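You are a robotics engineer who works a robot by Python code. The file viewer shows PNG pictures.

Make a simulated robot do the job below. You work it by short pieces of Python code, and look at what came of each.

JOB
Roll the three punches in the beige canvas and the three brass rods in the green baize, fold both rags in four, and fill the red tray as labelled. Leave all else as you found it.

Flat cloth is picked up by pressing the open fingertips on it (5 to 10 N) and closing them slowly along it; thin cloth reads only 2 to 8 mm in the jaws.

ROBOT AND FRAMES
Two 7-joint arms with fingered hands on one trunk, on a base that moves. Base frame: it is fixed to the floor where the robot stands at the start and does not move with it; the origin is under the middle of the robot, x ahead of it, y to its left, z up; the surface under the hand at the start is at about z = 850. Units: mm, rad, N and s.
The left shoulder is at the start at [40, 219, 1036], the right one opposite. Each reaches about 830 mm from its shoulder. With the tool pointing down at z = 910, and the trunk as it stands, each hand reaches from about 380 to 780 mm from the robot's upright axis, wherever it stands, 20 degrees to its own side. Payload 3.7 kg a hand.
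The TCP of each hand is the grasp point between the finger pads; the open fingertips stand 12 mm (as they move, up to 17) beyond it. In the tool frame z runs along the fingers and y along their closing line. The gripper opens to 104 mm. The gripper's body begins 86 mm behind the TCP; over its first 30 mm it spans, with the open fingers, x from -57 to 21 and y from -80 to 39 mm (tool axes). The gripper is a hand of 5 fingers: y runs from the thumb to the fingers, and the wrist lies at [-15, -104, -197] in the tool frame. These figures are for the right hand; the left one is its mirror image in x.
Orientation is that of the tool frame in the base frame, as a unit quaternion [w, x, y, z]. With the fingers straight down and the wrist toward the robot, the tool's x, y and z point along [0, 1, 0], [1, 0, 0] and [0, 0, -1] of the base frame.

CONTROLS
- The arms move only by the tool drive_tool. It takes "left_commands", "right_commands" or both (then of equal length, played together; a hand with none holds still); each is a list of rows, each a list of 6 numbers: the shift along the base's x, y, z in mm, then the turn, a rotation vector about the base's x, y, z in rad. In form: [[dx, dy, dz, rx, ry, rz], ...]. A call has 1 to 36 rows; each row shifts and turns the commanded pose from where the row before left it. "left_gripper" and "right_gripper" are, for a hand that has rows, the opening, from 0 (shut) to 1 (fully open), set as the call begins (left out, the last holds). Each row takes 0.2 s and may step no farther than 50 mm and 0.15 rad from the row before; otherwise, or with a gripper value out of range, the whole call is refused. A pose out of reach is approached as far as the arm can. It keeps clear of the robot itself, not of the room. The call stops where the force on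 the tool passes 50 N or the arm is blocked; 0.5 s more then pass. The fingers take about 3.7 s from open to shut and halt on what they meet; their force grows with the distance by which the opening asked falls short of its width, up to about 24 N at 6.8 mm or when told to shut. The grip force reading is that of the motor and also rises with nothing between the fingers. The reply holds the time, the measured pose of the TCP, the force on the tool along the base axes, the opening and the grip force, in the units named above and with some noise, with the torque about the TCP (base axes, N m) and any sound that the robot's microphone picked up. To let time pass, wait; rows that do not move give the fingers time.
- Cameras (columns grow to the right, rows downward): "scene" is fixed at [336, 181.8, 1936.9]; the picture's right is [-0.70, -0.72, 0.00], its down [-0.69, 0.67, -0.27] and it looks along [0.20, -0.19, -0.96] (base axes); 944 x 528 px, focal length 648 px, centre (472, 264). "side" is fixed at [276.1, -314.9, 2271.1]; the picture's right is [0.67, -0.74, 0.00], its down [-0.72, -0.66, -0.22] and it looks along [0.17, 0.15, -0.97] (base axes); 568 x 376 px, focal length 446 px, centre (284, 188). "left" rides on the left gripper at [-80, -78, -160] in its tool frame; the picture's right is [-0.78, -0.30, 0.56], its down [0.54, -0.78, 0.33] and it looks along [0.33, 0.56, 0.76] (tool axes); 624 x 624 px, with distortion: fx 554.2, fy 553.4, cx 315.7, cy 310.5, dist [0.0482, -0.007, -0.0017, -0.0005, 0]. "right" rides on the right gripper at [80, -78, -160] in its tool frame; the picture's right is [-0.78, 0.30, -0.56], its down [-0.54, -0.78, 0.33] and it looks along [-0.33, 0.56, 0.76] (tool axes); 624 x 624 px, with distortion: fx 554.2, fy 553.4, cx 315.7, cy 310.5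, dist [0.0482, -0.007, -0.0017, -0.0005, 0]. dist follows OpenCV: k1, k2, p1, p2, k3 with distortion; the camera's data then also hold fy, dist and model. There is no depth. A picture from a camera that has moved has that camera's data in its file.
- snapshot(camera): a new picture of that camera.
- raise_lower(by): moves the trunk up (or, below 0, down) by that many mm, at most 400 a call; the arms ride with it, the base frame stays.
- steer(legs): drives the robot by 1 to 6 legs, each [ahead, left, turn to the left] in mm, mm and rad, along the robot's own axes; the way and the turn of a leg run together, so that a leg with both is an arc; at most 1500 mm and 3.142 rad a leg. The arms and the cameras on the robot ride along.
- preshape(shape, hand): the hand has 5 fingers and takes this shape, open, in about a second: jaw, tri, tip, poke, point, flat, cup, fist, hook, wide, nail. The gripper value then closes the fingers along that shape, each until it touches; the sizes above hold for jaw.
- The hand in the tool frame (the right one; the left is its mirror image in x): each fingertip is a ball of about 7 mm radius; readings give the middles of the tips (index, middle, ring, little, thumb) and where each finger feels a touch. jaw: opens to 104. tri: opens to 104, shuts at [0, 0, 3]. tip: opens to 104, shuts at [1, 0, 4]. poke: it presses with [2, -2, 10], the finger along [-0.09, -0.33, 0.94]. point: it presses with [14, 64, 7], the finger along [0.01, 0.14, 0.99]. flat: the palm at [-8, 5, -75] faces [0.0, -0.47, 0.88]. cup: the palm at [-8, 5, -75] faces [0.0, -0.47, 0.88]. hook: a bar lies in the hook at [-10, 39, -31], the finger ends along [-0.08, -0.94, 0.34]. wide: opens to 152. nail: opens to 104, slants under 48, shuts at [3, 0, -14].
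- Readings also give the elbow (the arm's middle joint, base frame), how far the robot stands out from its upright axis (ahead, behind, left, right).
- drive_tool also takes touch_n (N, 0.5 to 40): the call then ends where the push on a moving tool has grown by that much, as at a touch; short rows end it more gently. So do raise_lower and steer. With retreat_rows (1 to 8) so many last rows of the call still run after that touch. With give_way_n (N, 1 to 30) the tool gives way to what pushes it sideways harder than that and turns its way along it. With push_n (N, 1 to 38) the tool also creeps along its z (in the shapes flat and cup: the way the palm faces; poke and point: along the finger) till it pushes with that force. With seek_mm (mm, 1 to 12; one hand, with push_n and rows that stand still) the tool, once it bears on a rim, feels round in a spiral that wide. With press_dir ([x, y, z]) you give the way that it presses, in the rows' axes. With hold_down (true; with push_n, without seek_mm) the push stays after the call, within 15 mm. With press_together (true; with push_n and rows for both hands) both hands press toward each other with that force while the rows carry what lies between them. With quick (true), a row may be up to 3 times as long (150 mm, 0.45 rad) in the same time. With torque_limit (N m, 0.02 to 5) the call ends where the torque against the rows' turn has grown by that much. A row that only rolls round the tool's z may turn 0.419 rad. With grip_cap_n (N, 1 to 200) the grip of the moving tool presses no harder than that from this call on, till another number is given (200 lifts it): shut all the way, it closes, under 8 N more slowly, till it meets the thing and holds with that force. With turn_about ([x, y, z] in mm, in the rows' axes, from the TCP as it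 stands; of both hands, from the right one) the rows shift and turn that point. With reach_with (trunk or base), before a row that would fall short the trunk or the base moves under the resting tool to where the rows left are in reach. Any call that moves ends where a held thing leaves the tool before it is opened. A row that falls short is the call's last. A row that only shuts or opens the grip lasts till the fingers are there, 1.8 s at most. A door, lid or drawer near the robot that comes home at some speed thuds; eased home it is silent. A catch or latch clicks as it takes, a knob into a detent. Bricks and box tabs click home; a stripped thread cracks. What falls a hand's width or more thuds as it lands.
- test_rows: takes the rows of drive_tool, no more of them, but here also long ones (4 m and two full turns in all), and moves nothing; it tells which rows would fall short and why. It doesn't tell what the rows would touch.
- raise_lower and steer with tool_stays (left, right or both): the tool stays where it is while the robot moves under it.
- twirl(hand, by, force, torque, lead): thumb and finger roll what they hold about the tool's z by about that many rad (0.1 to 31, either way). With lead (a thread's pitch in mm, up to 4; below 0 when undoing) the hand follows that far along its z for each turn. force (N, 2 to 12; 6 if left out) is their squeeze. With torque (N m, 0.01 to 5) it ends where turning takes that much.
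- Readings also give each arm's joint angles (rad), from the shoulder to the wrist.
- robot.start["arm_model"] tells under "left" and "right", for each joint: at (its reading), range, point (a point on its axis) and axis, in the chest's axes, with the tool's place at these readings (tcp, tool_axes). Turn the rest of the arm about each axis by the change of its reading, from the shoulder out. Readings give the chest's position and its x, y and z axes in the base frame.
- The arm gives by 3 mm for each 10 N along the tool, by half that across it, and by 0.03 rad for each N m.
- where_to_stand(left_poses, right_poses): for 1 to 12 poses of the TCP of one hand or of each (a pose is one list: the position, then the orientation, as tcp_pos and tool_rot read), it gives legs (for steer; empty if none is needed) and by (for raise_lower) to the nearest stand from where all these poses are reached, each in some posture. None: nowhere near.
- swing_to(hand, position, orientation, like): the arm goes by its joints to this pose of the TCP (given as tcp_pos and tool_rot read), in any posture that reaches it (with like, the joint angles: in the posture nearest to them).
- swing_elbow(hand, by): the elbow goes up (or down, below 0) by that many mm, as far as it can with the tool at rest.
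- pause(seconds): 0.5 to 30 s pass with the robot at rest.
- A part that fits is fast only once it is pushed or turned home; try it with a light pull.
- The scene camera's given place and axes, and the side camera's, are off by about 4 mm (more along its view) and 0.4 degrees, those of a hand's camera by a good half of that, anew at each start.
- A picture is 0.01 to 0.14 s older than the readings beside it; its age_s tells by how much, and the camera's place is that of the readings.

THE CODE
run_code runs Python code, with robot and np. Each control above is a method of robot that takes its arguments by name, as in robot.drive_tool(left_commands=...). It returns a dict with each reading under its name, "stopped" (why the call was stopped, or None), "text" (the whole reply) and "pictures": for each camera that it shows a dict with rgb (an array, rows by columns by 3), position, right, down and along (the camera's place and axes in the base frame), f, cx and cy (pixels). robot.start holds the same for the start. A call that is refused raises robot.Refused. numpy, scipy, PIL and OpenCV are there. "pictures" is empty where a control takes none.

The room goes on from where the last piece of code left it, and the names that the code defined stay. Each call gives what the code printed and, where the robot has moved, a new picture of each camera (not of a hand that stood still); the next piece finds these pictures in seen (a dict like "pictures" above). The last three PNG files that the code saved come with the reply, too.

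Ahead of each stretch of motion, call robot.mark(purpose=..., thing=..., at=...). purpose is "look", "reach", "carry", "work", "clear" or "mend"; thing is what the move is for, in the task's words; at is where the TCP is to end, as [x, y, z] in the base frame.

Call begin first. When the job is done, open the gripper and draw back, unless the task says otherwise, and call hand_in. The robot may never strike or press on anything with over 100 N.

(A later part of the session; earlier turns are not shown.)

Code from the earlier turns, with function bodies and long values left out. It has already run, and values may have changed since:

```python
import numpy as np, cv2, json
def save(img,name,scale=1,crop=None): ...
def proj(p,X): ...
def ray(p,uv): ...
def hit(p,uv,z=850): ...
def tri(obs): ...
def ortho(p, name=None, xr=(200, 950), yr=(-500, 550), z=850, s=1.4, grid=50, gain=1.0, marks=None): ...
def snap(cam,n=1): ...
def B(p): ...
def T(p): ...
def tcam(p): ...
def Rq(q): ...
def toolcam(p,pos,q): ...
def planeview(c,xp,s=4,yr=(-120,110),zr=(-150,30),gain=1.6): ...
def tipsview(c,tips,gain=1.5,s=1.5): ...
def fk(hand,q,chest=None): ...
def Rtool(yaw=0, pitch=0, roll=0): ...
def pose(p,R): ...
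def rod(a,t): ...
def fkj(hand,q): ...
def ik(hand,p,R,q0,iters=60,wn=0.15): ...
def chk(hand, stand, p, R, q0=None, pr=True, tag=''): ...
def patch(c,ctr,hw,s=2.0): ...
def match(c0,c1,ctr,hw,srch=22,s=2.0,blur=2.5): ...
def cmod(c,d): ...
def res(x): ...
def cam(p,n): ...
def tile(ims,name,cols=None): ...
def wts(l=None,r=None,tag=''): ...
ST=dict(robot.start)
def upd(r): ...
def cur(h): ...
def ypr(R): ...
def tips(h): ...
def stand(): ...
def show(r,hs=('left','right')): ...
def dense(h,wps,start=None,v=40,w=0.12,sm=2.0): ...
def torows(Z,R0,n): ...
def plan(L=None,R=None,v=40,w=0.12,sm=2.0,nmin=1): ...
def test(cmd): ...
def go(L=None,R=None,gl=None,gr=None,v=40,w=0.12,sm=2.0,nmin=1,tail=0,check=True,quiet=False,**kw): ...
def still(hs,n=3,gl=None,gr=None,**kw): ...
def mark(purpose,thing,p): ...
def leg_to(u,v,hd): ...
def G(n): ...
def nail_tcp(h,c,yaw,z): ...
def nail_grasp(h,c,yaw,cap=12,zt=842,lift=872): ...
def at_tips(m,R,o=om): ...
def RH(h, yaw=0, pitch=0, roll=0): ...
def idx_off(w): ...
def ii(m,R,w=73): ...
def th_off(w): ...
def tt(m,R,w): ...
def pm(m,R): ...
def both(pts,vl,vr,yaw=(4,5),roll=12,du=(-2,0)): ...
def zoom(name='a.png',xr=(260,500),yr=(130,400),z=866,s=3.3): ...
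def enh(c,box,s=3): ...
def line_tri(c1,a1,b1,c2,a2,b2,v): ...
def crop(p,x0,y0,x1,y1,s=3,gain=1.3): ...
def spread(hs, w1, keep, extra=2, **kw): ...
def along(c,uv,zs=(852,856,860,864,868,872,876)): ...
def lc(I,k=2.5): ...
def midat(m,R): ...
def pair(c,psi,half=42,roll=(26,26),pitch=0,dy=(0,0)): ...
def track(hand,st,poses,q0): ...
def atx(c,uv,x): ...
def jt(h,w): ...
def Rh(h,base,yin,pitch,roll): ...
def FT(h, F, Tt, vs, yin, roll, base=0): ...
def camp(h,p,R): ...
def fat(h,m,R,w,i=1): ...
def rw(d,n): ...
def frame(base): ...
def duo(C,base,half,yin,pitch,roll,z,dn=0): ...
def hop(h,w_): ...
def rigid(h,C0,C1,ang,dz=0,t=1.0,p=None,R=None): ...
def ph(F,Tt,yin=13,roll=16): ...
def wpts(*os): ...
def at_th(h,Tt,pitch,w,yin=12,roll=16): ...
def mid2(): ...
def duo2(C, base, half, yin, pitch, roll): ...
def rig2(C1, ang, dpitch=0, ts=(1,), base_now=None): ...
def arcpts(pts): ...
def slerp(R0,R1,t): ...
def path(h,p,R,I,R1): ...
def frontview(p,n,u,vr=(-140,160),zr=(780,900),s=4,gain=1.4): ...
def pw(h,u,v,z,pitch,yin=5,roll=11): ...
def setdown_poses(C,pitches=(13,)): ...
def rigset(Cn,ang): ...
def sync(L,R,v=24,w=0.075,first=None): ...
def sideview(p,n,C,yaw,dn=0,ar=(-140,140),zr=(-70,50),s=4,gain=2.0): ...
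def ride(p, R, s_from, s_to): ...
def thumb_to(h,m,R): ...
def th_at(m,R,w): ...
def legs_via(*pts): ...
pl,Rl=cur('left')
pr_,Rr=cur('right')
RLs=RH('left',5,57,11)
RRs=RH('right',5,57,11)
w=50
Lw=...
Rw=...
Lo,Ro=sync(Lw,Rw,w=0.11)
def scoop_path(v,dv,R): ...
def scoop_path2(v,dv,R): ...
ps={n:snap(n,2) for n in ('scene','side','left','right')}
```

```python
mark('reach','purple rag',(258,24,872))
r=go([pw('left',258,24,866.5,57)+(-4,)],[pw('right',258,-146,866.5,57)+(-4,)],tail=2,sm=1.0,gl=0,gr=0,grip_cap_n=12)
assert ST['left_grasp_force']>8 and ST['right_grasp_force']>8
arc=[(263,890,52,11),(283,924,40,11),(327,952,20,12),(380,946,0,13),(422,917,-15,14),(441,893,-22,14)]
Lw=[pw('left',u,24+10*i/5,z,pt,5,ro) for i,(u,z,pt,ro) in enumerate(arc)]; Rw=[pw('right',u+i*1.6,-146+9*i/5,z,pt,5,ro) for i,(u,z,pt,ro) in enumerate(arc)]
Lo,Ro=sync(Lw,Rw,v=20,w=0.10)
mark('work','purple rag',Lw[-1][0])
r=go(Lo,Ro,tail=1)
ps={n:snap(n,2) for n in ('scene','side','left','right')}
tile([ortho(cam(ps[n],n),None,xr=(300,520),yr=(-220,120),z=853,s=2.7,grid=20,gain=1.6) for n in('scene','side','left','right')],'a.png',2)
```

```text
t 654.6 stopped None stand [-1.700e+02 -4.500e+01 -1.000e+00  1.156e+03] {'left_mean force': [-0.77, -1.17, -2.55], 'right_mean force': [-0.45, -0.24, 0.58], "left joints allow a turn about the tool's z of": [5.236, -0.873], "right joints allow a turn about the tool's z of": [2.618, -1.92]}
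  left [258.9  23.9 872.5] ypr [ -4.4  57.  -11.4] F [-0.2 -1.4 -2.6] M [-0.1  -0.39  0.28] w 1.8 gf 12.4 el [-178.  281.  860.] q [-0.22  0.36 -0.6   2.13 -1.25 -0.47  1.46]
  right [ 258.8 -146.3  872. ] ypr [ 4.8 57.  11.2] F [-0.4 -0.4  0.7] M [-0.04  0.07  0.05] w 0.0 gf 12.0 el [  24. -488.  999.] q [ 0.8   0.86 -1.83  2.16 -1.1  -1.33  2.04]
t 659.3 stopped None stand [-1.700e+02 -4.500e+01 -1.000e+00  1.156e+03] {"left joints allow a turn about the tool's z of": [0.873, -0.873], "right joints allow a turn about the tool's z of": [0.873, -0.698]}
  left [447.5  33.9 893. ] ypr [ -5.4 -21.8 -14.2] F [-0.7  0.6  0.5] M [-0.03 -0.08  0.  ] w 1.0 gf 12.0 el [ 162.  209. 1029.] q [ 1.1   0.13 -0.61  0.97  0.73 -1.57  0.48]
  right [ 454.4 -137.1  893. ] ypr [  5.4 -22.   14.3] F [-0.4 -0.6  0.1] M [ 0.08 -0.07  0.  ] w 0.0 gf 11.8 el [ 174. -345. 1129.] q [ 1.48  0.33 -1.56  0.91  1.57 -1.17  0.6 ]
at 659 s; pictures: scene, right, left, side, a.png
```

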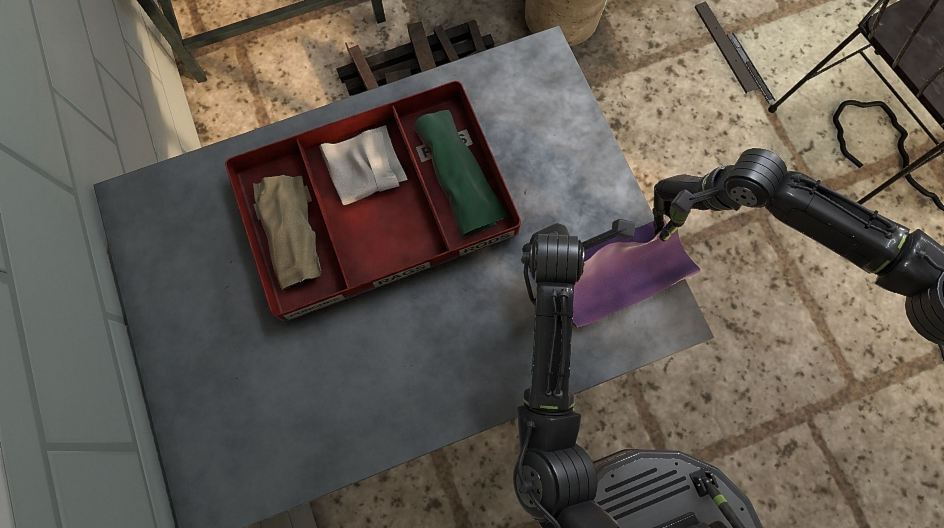

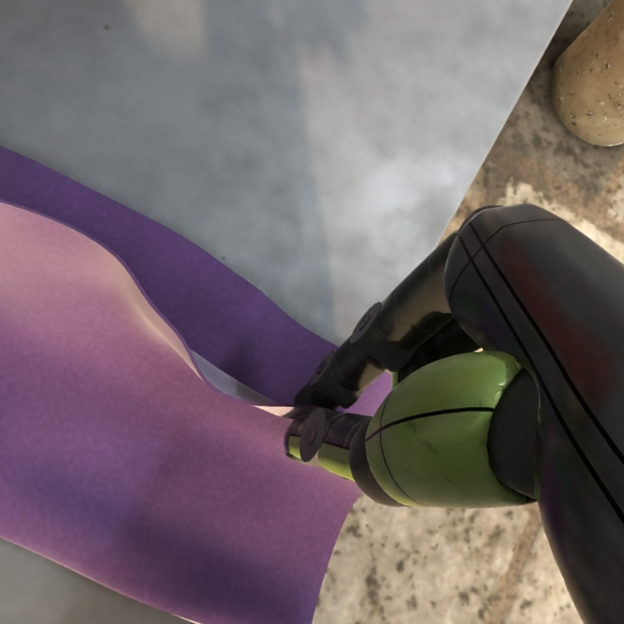

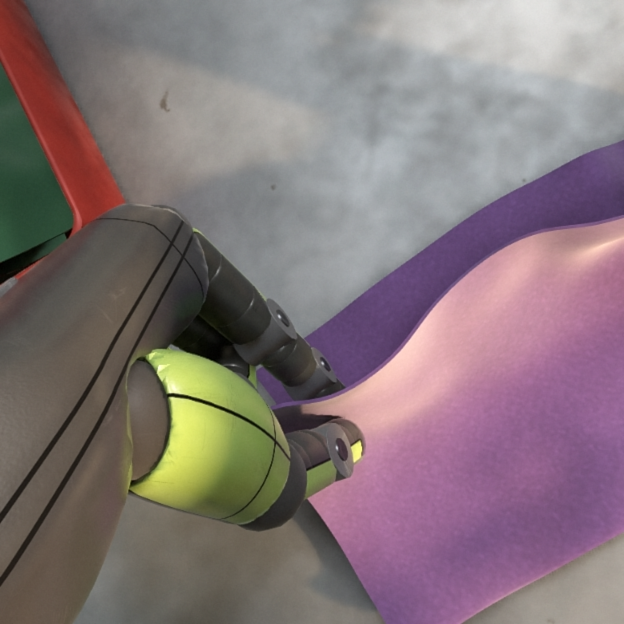

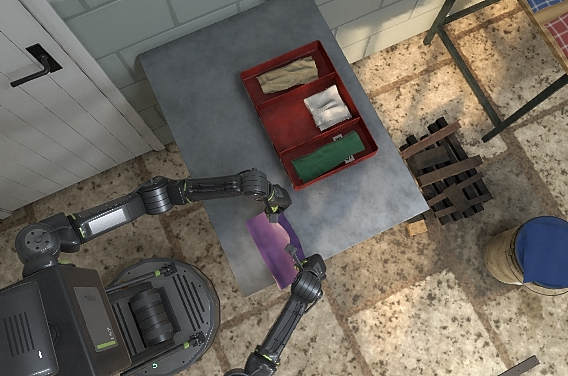

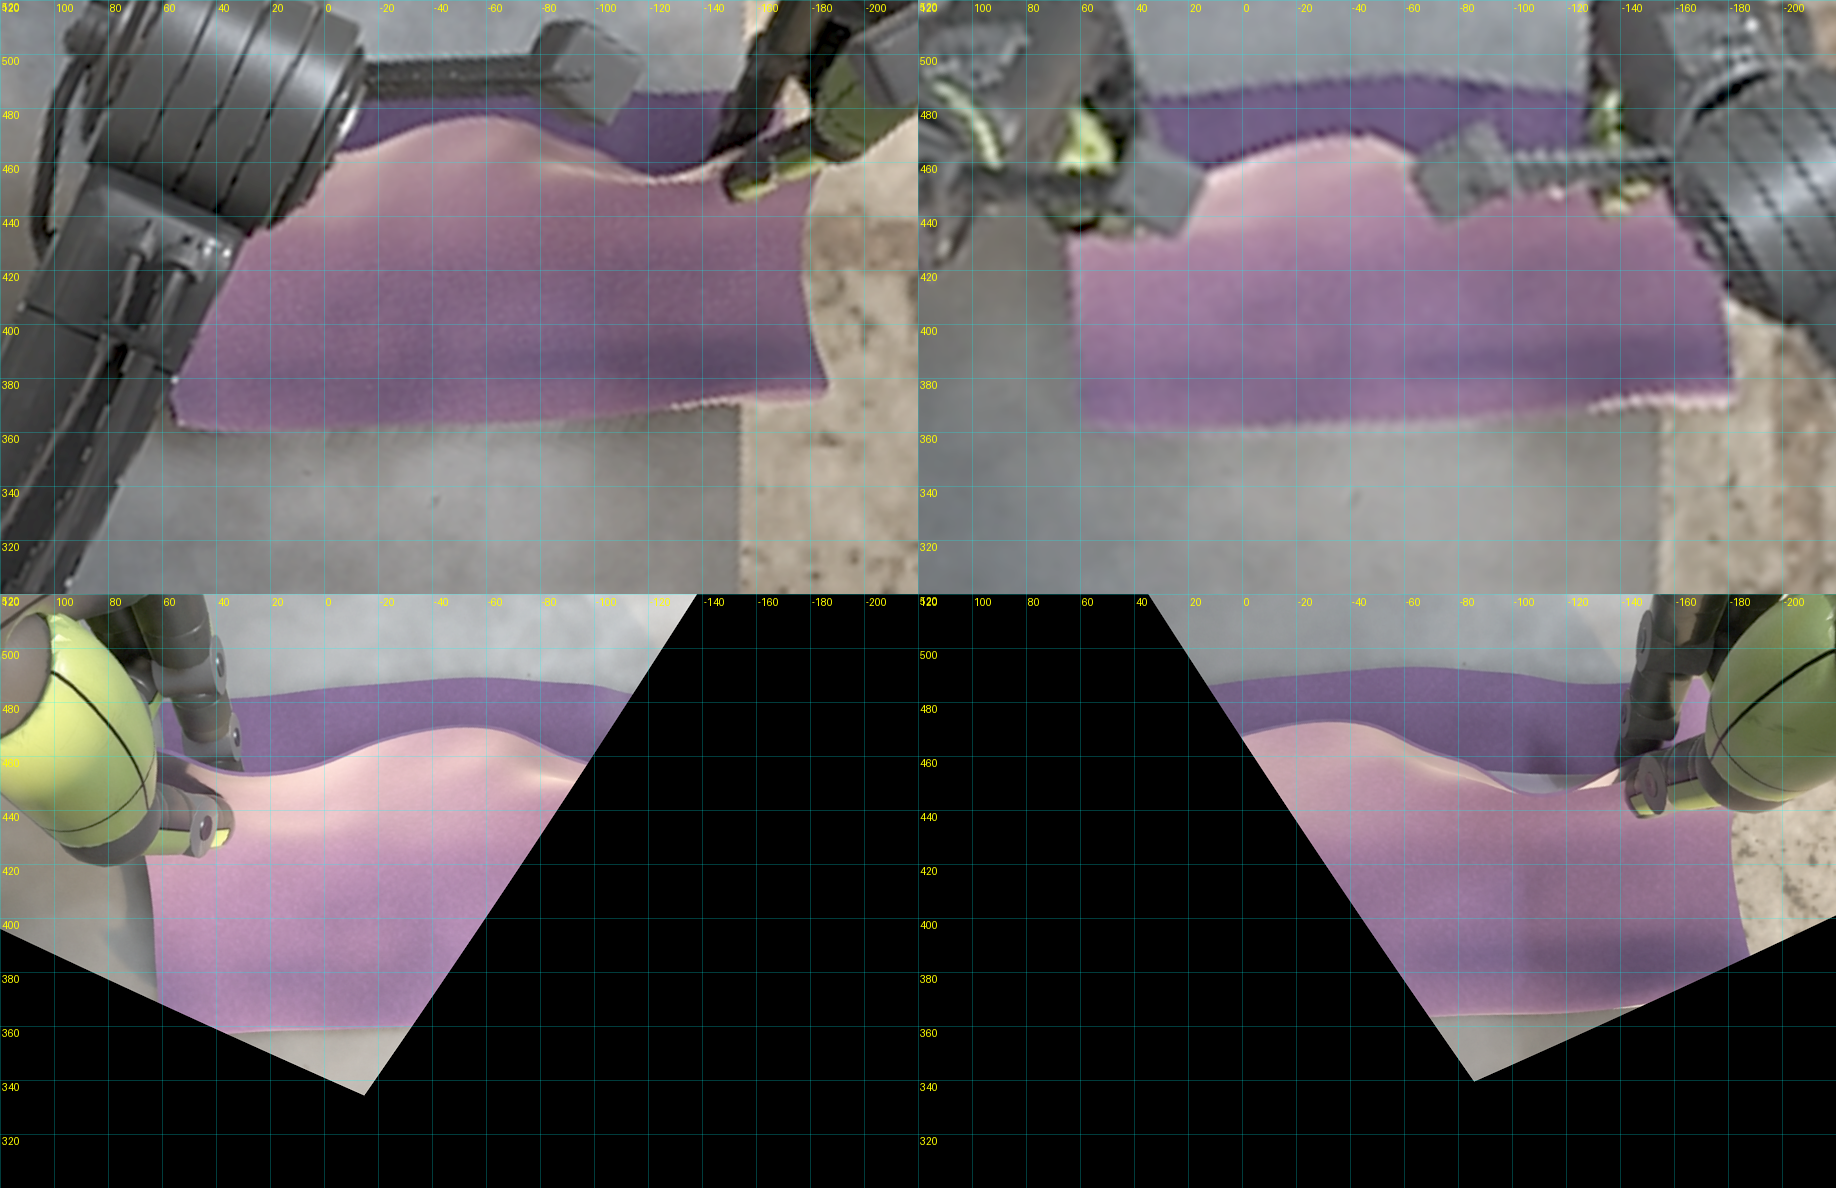

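```python
Lw=[pw('left',441,33,874,-24,5,14)+(8,)]; Rw=[pw('right',447,-137,874,-24,5,14)+(8,)]
mark('work','purple rag',Lw[-1][0])
r=go(Lw,Rw,sm=1.0,quiet=True)
Lw=[pw('left',443,33,877,-24,5,14)+(-3,),pw('left',470,33,882,-18,5,14)+(-3,),pw('left',484,45,915,-8,5,13)+(-2.5,)]
Rw=[pw('right',449,-137,877,-24,5,14)+(-3,),pw('right',474,-137,882,-18,5,14)+(-3,),pw('right',490,-155,915,-8,12,13)+(-2.5,)]
mark('clear','purple rag',Lw[-1][0])
r=go(Lw,Rw,gl=24/104,gr=24/104,sm=1.5)
ps={n:snap(n,2) for n in ('scene','side','left','right')}
tile([ortho(cam(ps[n],n),None,xr=(300,520),yr=(-220,120),z=856,s=2.7,grid=20,gain=1.5) for n in('scene','side','left','right')],'a.png',2)
```

```text
t 663.2 stopped None stand [-1.700e+02 -4.500e+01 -1.000e+00  1.156e+03] {"left joints allow a turn about the tool's z of": [0.873, -1.047], "right joints allow a turn about the tool's z of": [1.047, -0.698]}
  left [490.3  45.2 916.8] ypr [ -5.   -8.3 -12.7] F [-0.3  0.5  0.1] M [-0.04 -0.04 -0.02] w 24.5 gf 0.1 el [ 160.  221. 1028.] q [ 1.1   0.17 -0.61  1.05  0.65 -1.41  0.45]
  right [ 496.2 -154.5  917.3] ypr [12.1 -8.3 12.9] F [-0.5 -0.5  0.1] M [ 0.06 -0.07  0.  ] w 26.2 gf 0.1 el [ 168. -362. 1130.] q [ 1.48  0.39 -1.5   0.94  1.49 -1.    0.42]
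at 663 s; pictures: scene, right, left, side, a.png
```

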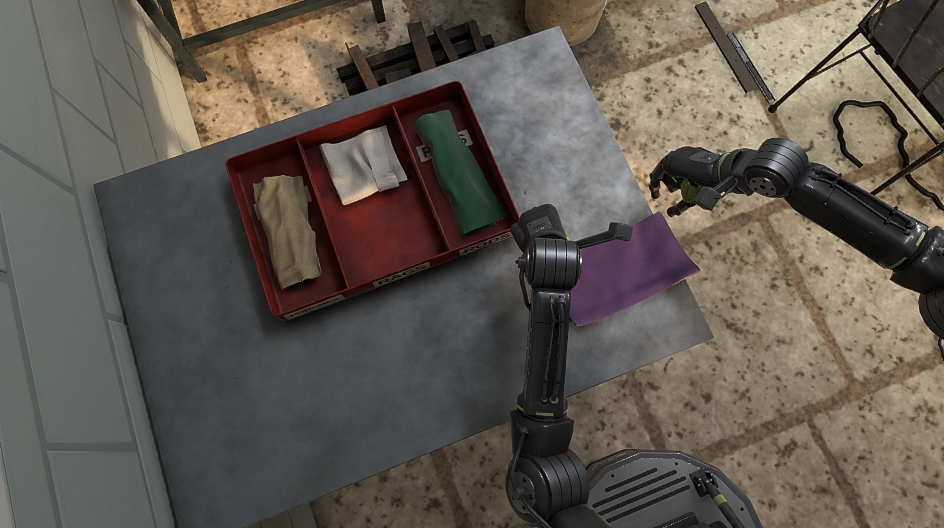

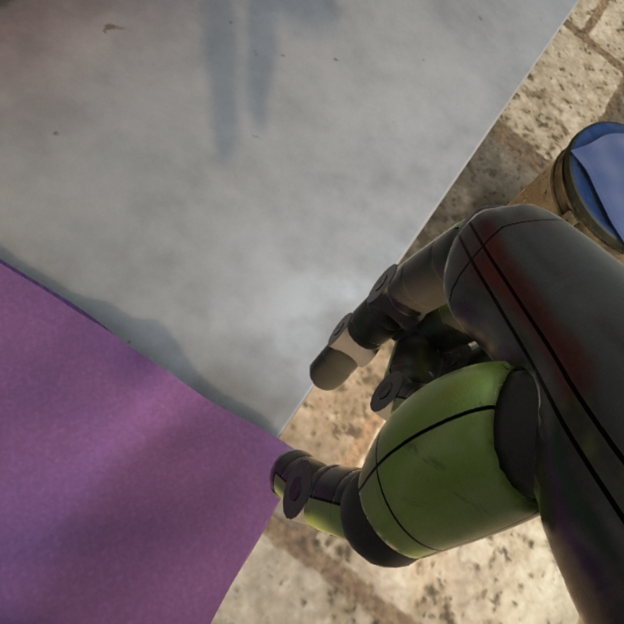

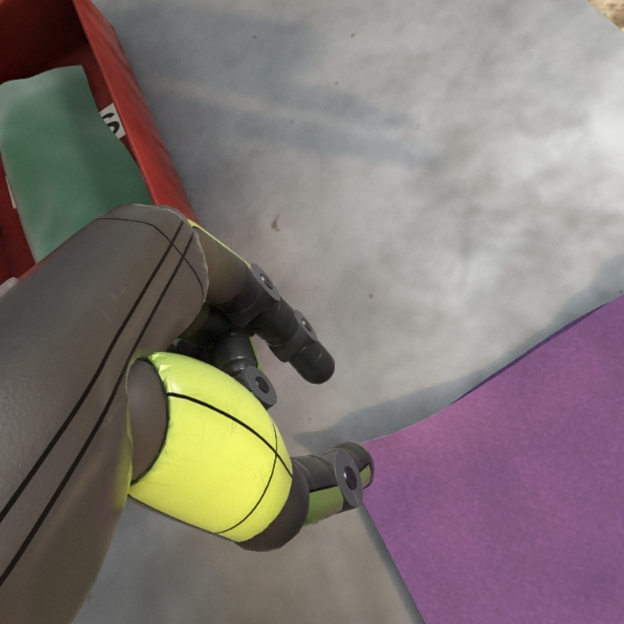

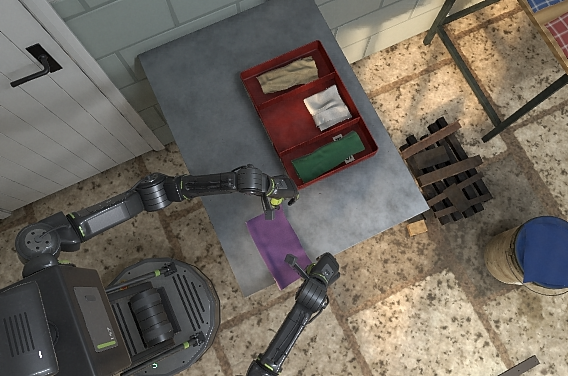

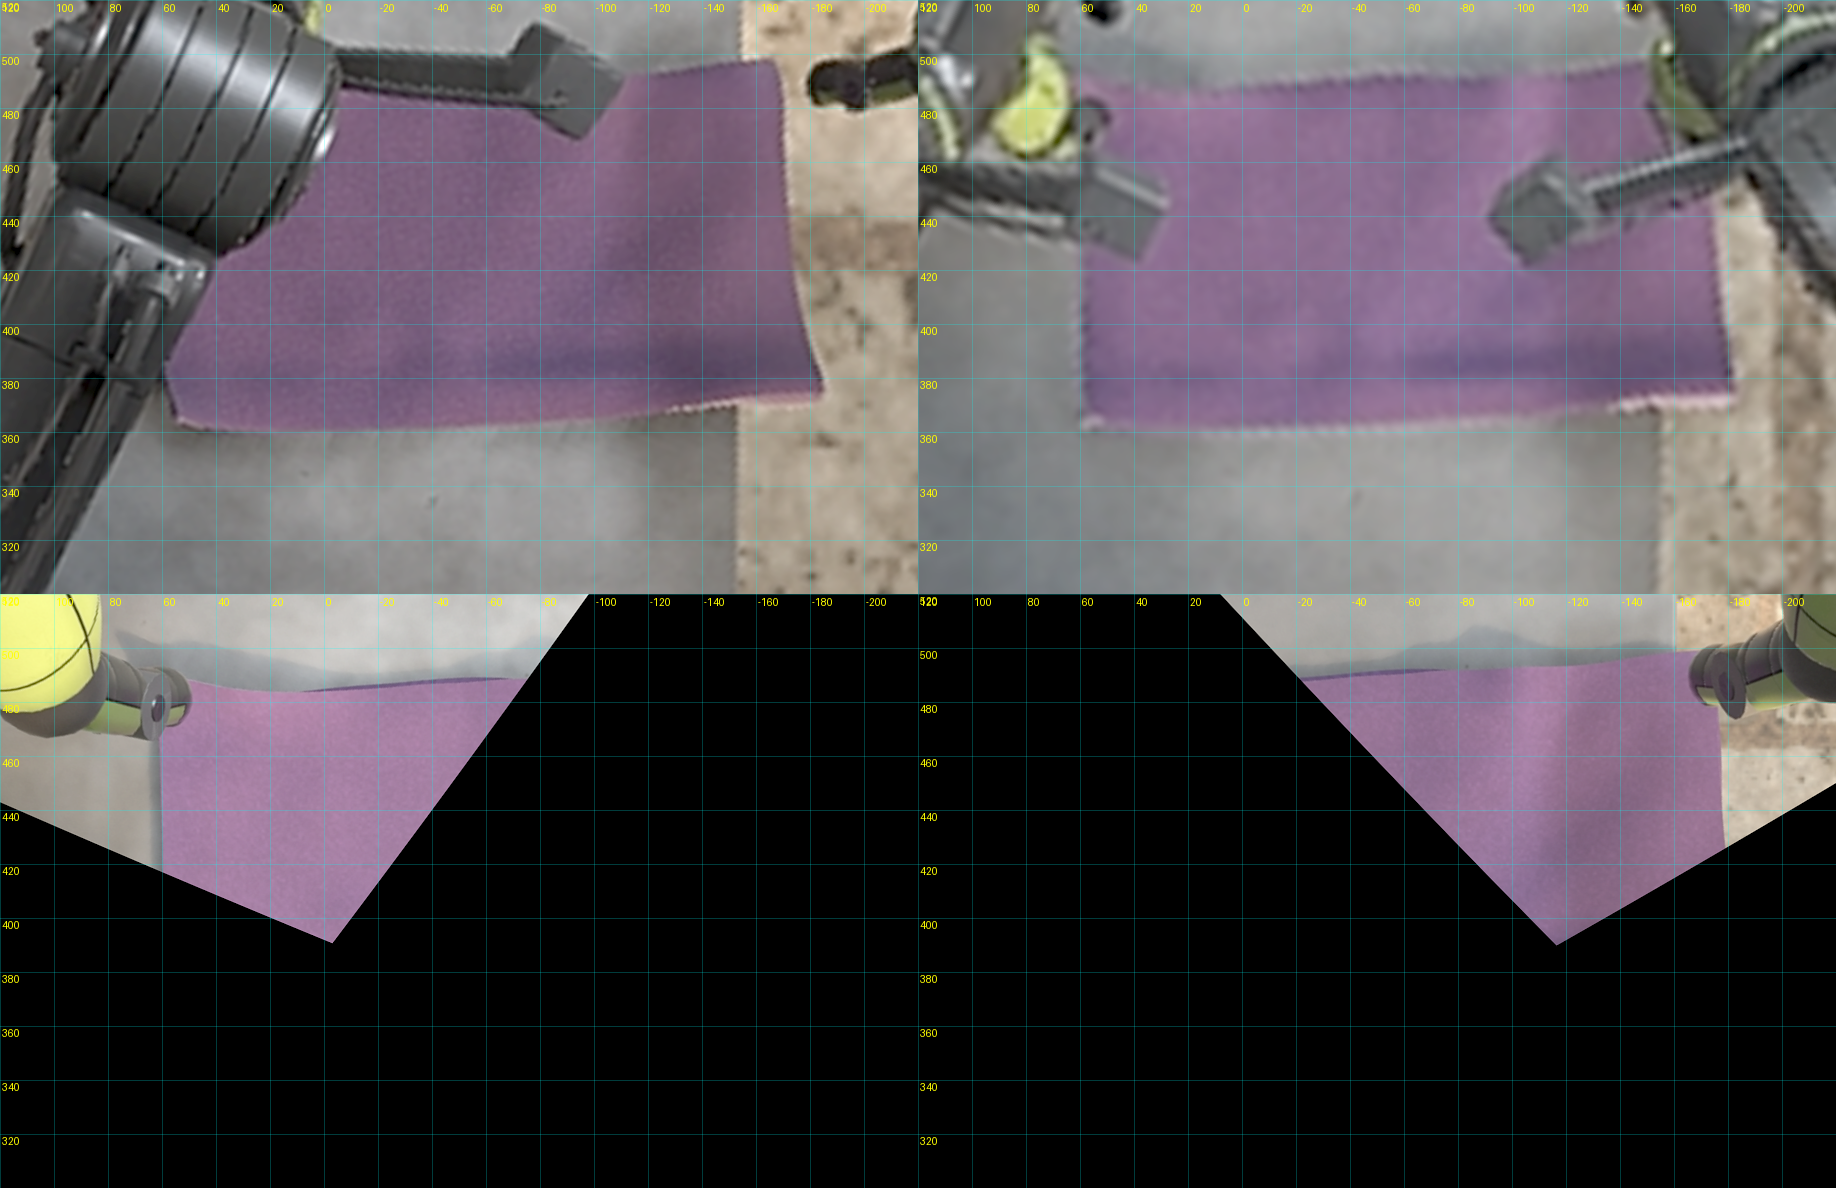

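```python
mark('reach','purple rag',(580,-225,917))
r=upd(robot.steer(legs=legs_via((-97,-165,5))))
pl,Rl=cur('left'); pr_,Rr=cur('right'); s0=stand(); s1=(150,280,0,1160)
tL=ride((715,505,1065),RH('left',3,12,13),s0,s1)
RS=RH('right',88,57,0); w=55
Rw=[(np.array([520,-242,915.]),RH('right',42,12,8),40),(np.array([450,-226,876.]),RH('right',72,42,3),40),th_at((432,-208,814),RS,w)+(30,)]
Lw=[(pl+(tL[0]-pl)*np.array([f,g,f]),slerp(Rl,tL[1],f),40) for f,g in((0.45,0.25),(0.85,0.75),(1,1))]
Lo,Ro=sync(Lw,Rw,w=0.125)
mark('reach','purple rag',Rw[-1][0])
r=go(Lo,Ro,gr=w/104,tail=1)
print(np.round(tips('right')[[0,1,4]],1),ST['stands out'])
ps={n:snap(n,2) for n in ('scene','side','right')}
tile([ortho(cam(ps[n],n),None,xr=(320,520),yr=(-240,100),z=856,s=2.7,grid=20,gain=1.5,marks=[tips('right')[0]]) for n in('scene','side')],'a.png',2)
```

```text
t 668.6 stopped None stand [ -96. -158.    5. 1157.] {"left joints allow a turn about the tool's z of": [2.443, -2.793], "right joints allow a turn about the tool's z of": [1.92, -1.396]}
  left [ 446.1  117.  1064.8] ypr [  2.1  11.9 -13.2] F [-0.5 -0.2 -0.3] M [ 0.02 -0.08  0.06] w 24.5 gf 0.1 el [ 126.  262. 1011.] q [ 0.91  0.62 -0.3   1.86  0.81 -1.6   0.53]
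  right [ 431.9 -190.3  845.5] ypr [87.4 57.1  0.6] F [-0.8 -0.4  0.6] M [-0.09 -0.02 -0.12] w 53.2 gf 0.0 el [ 161. -487.  936.] q [ 0.65  0.47 -0.67  0.99  2.44 -1.25 -1.79]
[[ 432.4 -167.8  871.6]
 [ 438.4 -232.3  867.8]
 [ 431.4 -207.5  814.7]] [600.0, 350.0, 480.0, 420.0]
at 669 s; pictures: scene, right, left, side, a.png
```

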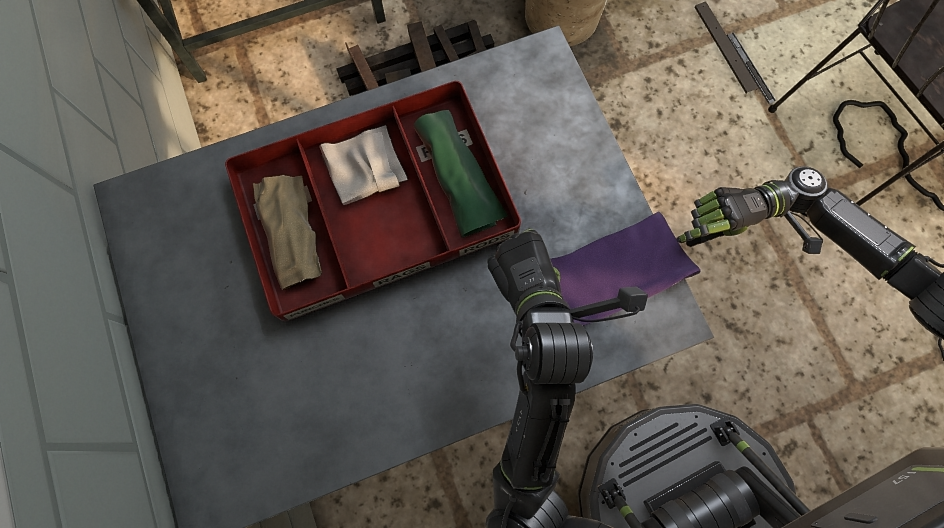

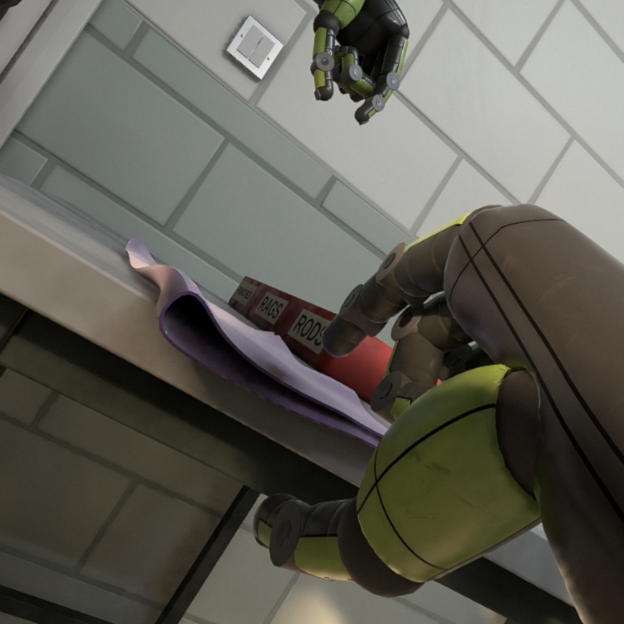

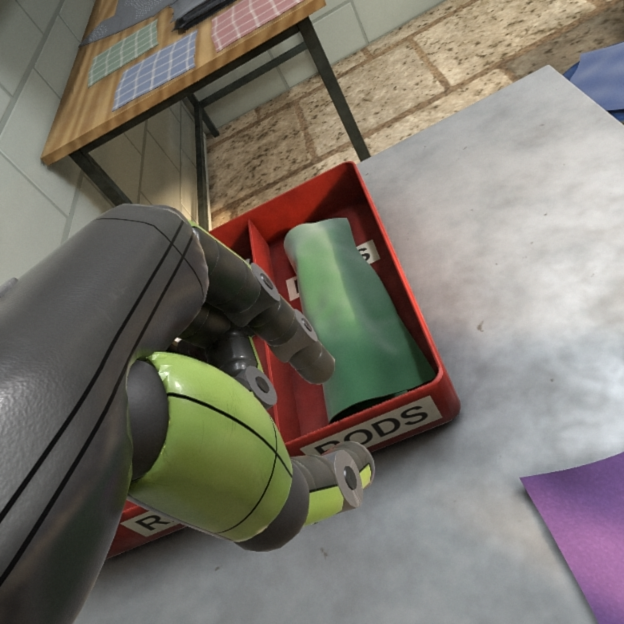

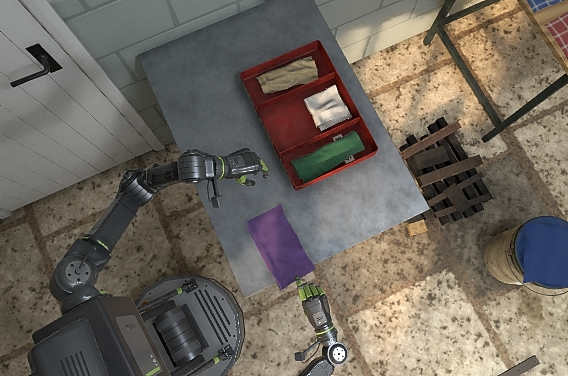

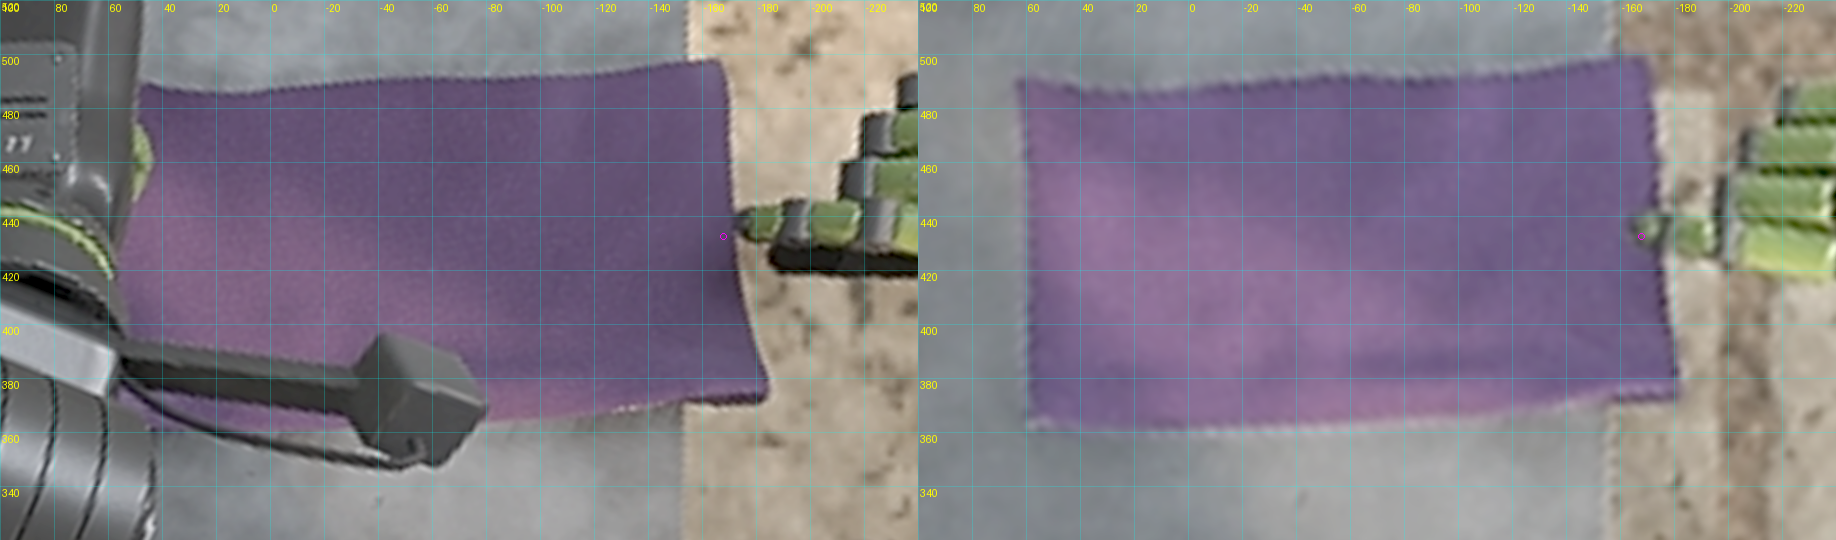

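```python
RS=RH('right',88,57,0); u0=432
Rw=[th_at((u0,-176,820),RS,48)+(-2,),th_at((u0,-163.5,832),RS,38)+(-2,),th_at((u0,-162.5,850),RS,27)+(-2,),th_at((u0,-161,858),RS,20)+(-1.5,)]
mark('reach','purple rag',Rw[-1][0])
r=go(None,Rw,gr=18/104,tail=0,sm=1.2)
print(np.round(tips('right')[[0,4]],1))
p1=snap('right',2); p2=snap('side',2)
tile([crop(p1,130,280,430,540,3,1.8),ortho(cam(p2,'side'),None,xr=(340,510),yr=(-240,-80),z=862,s=4.5,grid=20,gain=1.5)],'a.png',2)
```

```text
t 670.8 stopped None stand [ -96. -158.    5. 1157.] {"right joints allow a turn about the tool's z of": [1.571, -1.571]}
  right [ 432.1 -153.1  874.8] ypr [88.  56.9 -0.1] F [-0.9 -0.5  0.2] M [-0.05 -0.02 -0.13] w 17.5 gf 0.1 el [ 166. -480.  936.] q [ 0.66  0.44 -0.68  1.11  2.39 -1.13 -1.7 ]
[[ 432.9 -140.4  885.7]
 [ 432.7 -160.7  859.3]]
at 671 s; pictures: scene, right, side, a.png
```

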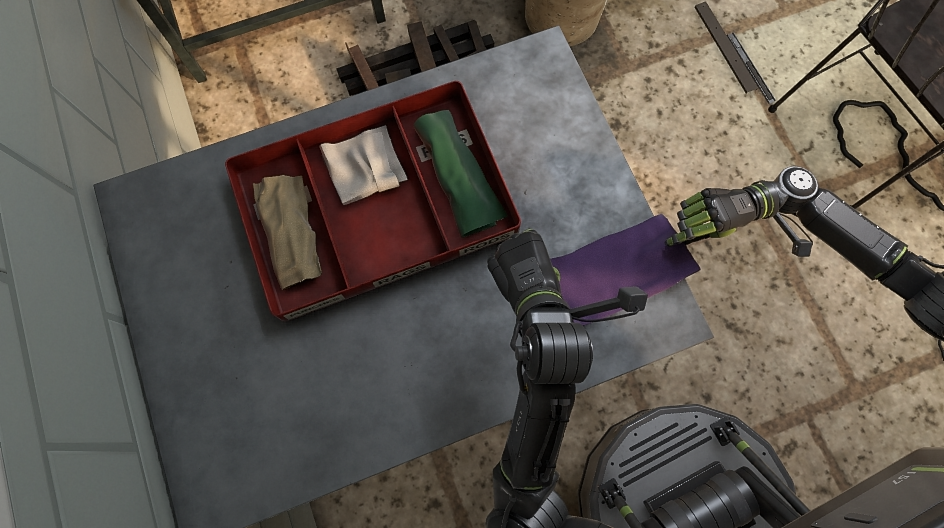

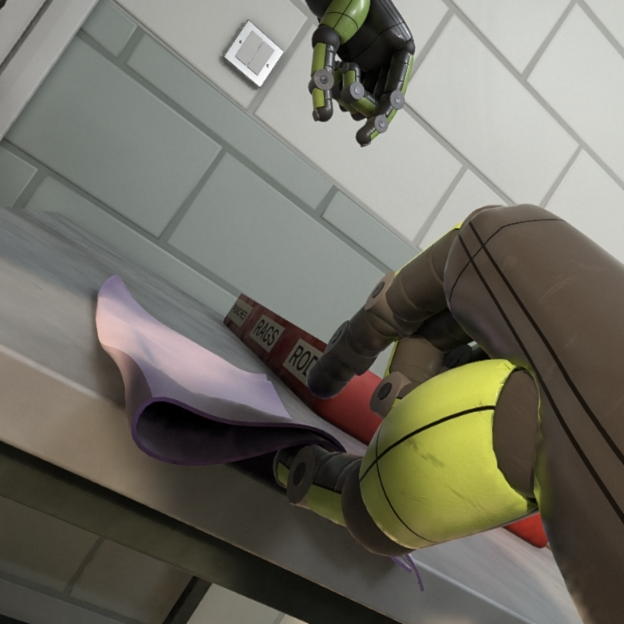

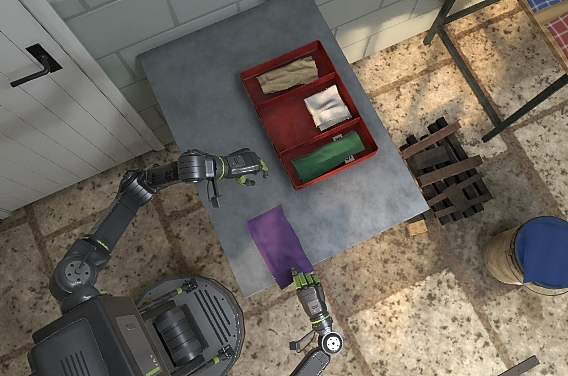

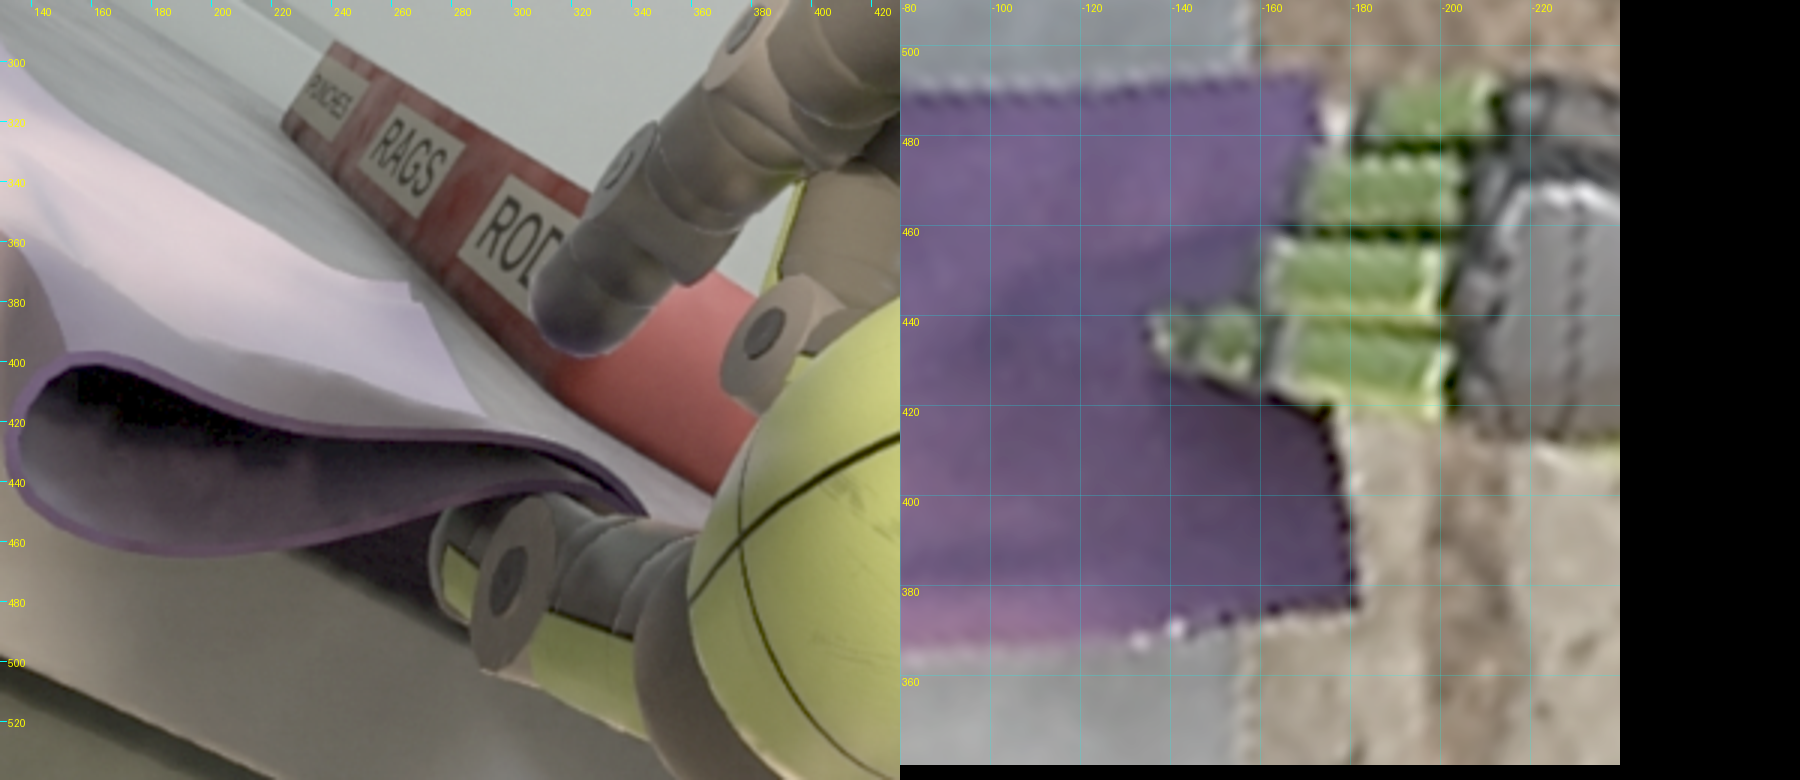

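```python
mark('reach','purple rag',(u0,-157,869))
r=go(None,[pw('right',u0,-157.5,864.5,57,88,0)+(-3,)],gr=0,grip_cap_n=14,tail=3,sm=1.0)
assert ST['right_grasp_force']>9
s0=stand(); s1=(45,250,0,1160)
tR=ride(*pw('right',660,284,1150,20,0,4),s0,s1); print(np.round(tR[0]),ypr(tR[1]),np.round(camp('right',*tR)),np.round(camp('left',*cur('left'))))
Rw=[pw('right',u0,-152,890,52,88,0)+(14,),pw('right',u0,-128,930,42,88,0)+(20,),pw('right',u0,-90,965,30,88,0)+(22,),pw('right',u0+2,-62,1020,22,84,0)+(26,),pw('right',446,-55,1085,20,68,1)+(26,),pw('right',478,-68,1133,20,37,3)+(26,),tR+(26,)]
mark('carry','purple rag',tR[0])
r=go(None,Rw,w=0.11,tail=1)
print(ST['stands out'])
```

```text
t 672.7 stopped None stand [ -96. -158.    5. 1157.] {'left_mean force': [-0.2, 0.07, -0.42], 'right_mean force': [-0.67, 0.02, 0.59], "right joints allow a turn about the tool's z of": [1.571, -1.571]}
  right [ 432.2 -156.5  869.5] ypr [88.  56.9 -0.1] F [-0.6 -0.2  0.7] M [-0.12 -0.03 -0.08] w 0.0 gf 14.3 el [ 164. -480.  935.] q [ 0.65  0.44 -0.67  1.09  2.4  -1.15 -1.71]
[ 517.  -69. 1154.] [ 5.1 20.   4. ] [ 382.  -13. 1283.] [ 336.   72. 1219.]
t 678.5 stopped None stand [ -96. -158.    5. 1156.] {"right joints allow a turn about the tool's z of": [1.222, -1.92]}
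  right [ 517.4  -69.8 1154.5] ypr [ 5.3 20.2  4.1] F [-0.7 -0.5  0.4] M [ 0.03 -0.02  0.04] w 0.0 gf 14.2 el [ 268. -390. 1244.] q [ 1.85  0.21 -1.47  1.43  0.9  -1.36  1.28]
[640.0, 350.0, 480.0, 330.0]
at 679 s; pictures: scene, right, side
```

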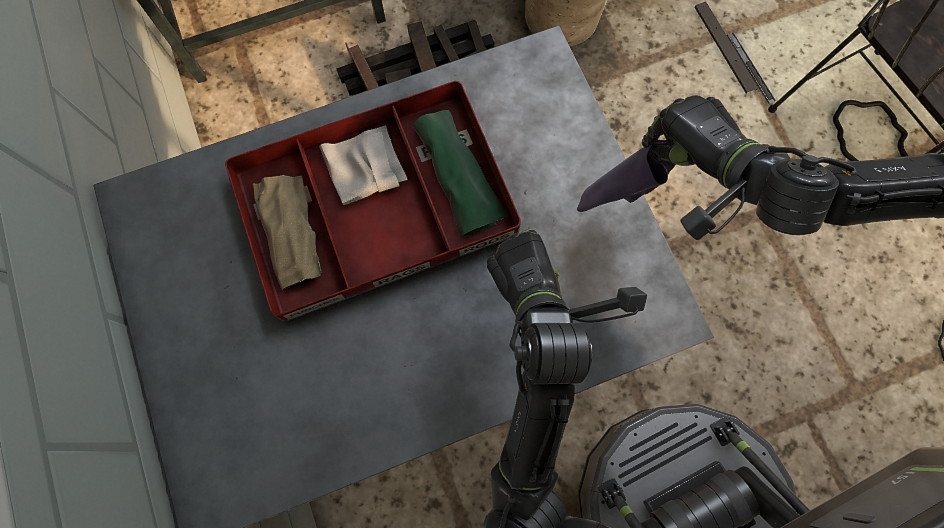

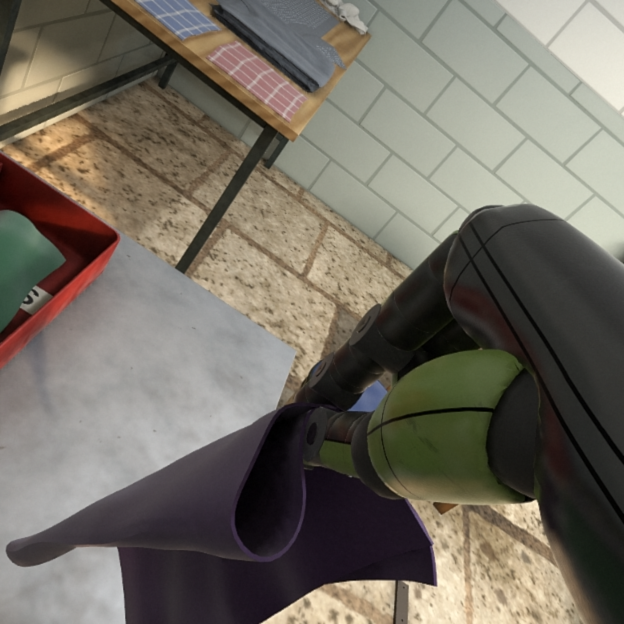

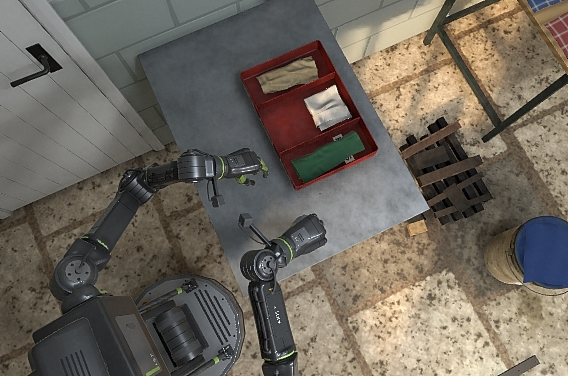

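```python
ps={n:snap(n,3) for n in ('scene','side','right','left')}
tile([crop(ps['scene'],560,110,700,230,6.5,2.3),crop(ps['right'],0,370,470,624,1.95,2.3)],'a.png',2)
cs,cr=cam(ps['scene'],'scene'),cam(ps['right'],'right')
print(tri([(cs,(579,210)),(cr,(10,552))])); print(tri([(cs,(630,201)),(cr,(125,620))]))
```

```text
(array([535.78517702, -17.00295692, 919.53331908]), [array([ 0. , -0.8]), array([-2.5,  1.8])])
(array([500.96893803, -77.73023167, 989.21646075]), [array([ 0.7, -1.9]), array([-6.5,  3.7])])
at 679 s; pictures: a.png
```

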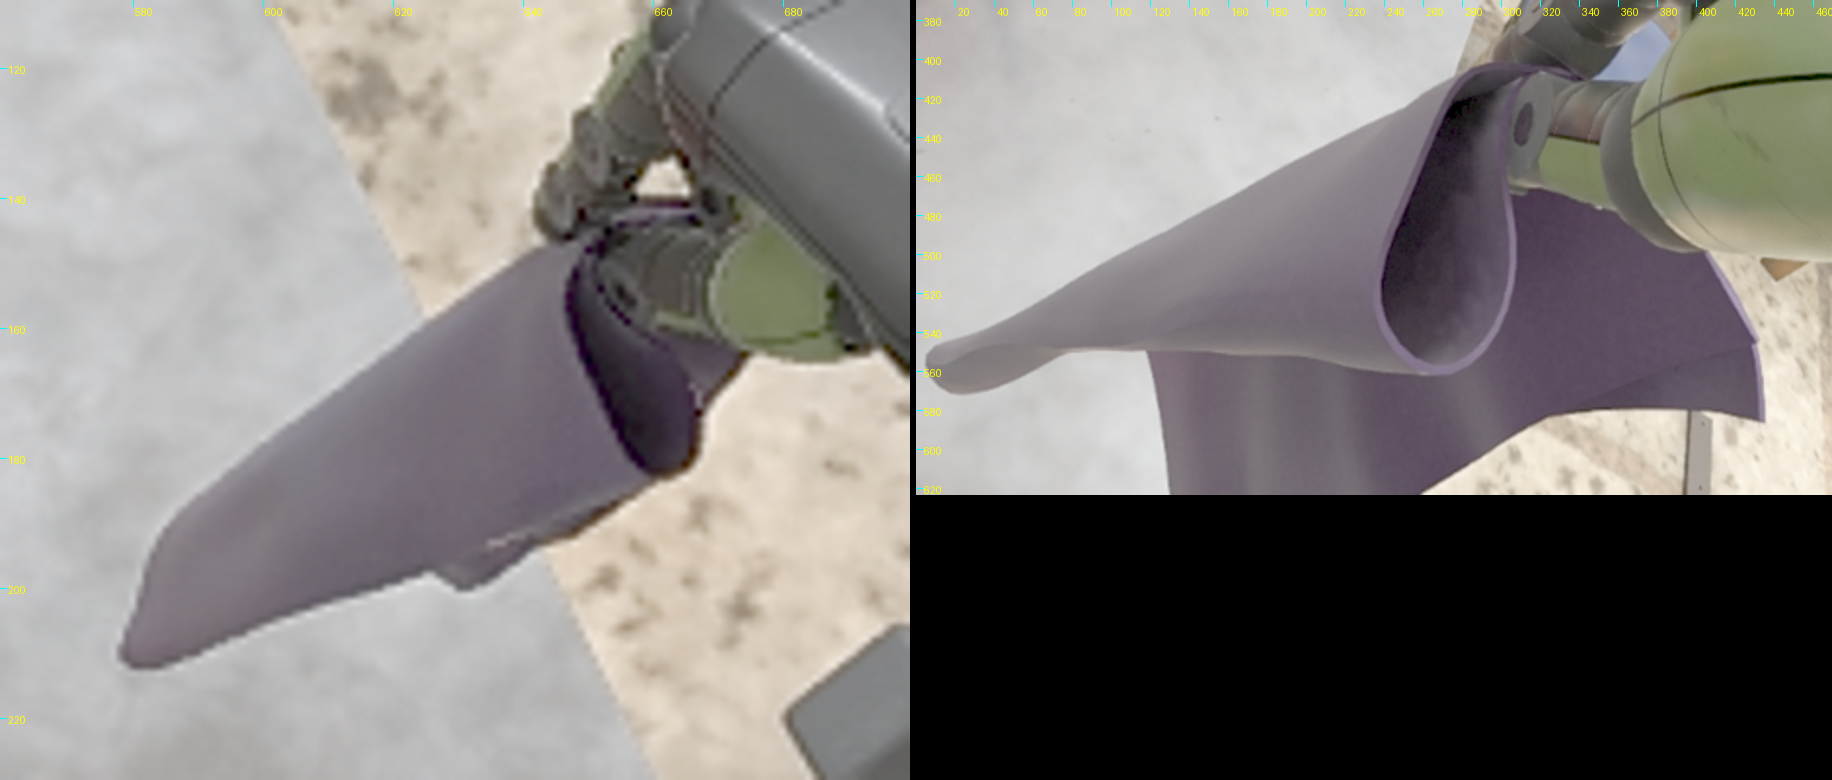

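```python
mark('carry','purple rag',(660,284,1154))
r=upd(robot.steer(legs=legs_via((-45,100,2),(45,250,0)))); show(r)
r=upd(robot.pause(seconds=0.8))
ps={n:snap(n,3) for n in ('scene','side','right','left')}
tile([crop(ps['scene'],290,110,450,250,5.5,2.2),crop(ps['side'],280,70,360,140,11,2.2)],'a.png',2)
tile([ortho(cam(ps[n],n),None,xr=(560,780),yr=(170,420),z=922,s=2.5,grid=20,gain=2.0) for n in('scene','side','right')],'b.png',3)
```

```text
t 682.6 stopped None stand [  47.  262.    0. 1156.] {}
  left [ 609.5  491.3 1064.6] ypr [ -2.9  11.9 -13.2] F [-0.4 -0.3 -0.5] M [ 0.02 -0.08  0.08] w 24.5 gf 0.2 el [ 304.  664. 1012.] q [ 0.92  0.62 -0.31  1.86  0.82 -1.59  0.54]
  right [ 664.3  298.  1154. ] ypr [ 0.3 20.1  4. ] F [-0.8 -0.5  0.3] M [ 0.03 -0.04  0.06] w 0.0 gf 14.0 el [ 3.880e+02 -1.000e+00  1.244e+03] q [ 1.85  0.21 -1.47  1.43  0.9  -1.36  1.28]
at 685 s; pictures: scene, right, left, side, a.png, b.png
```

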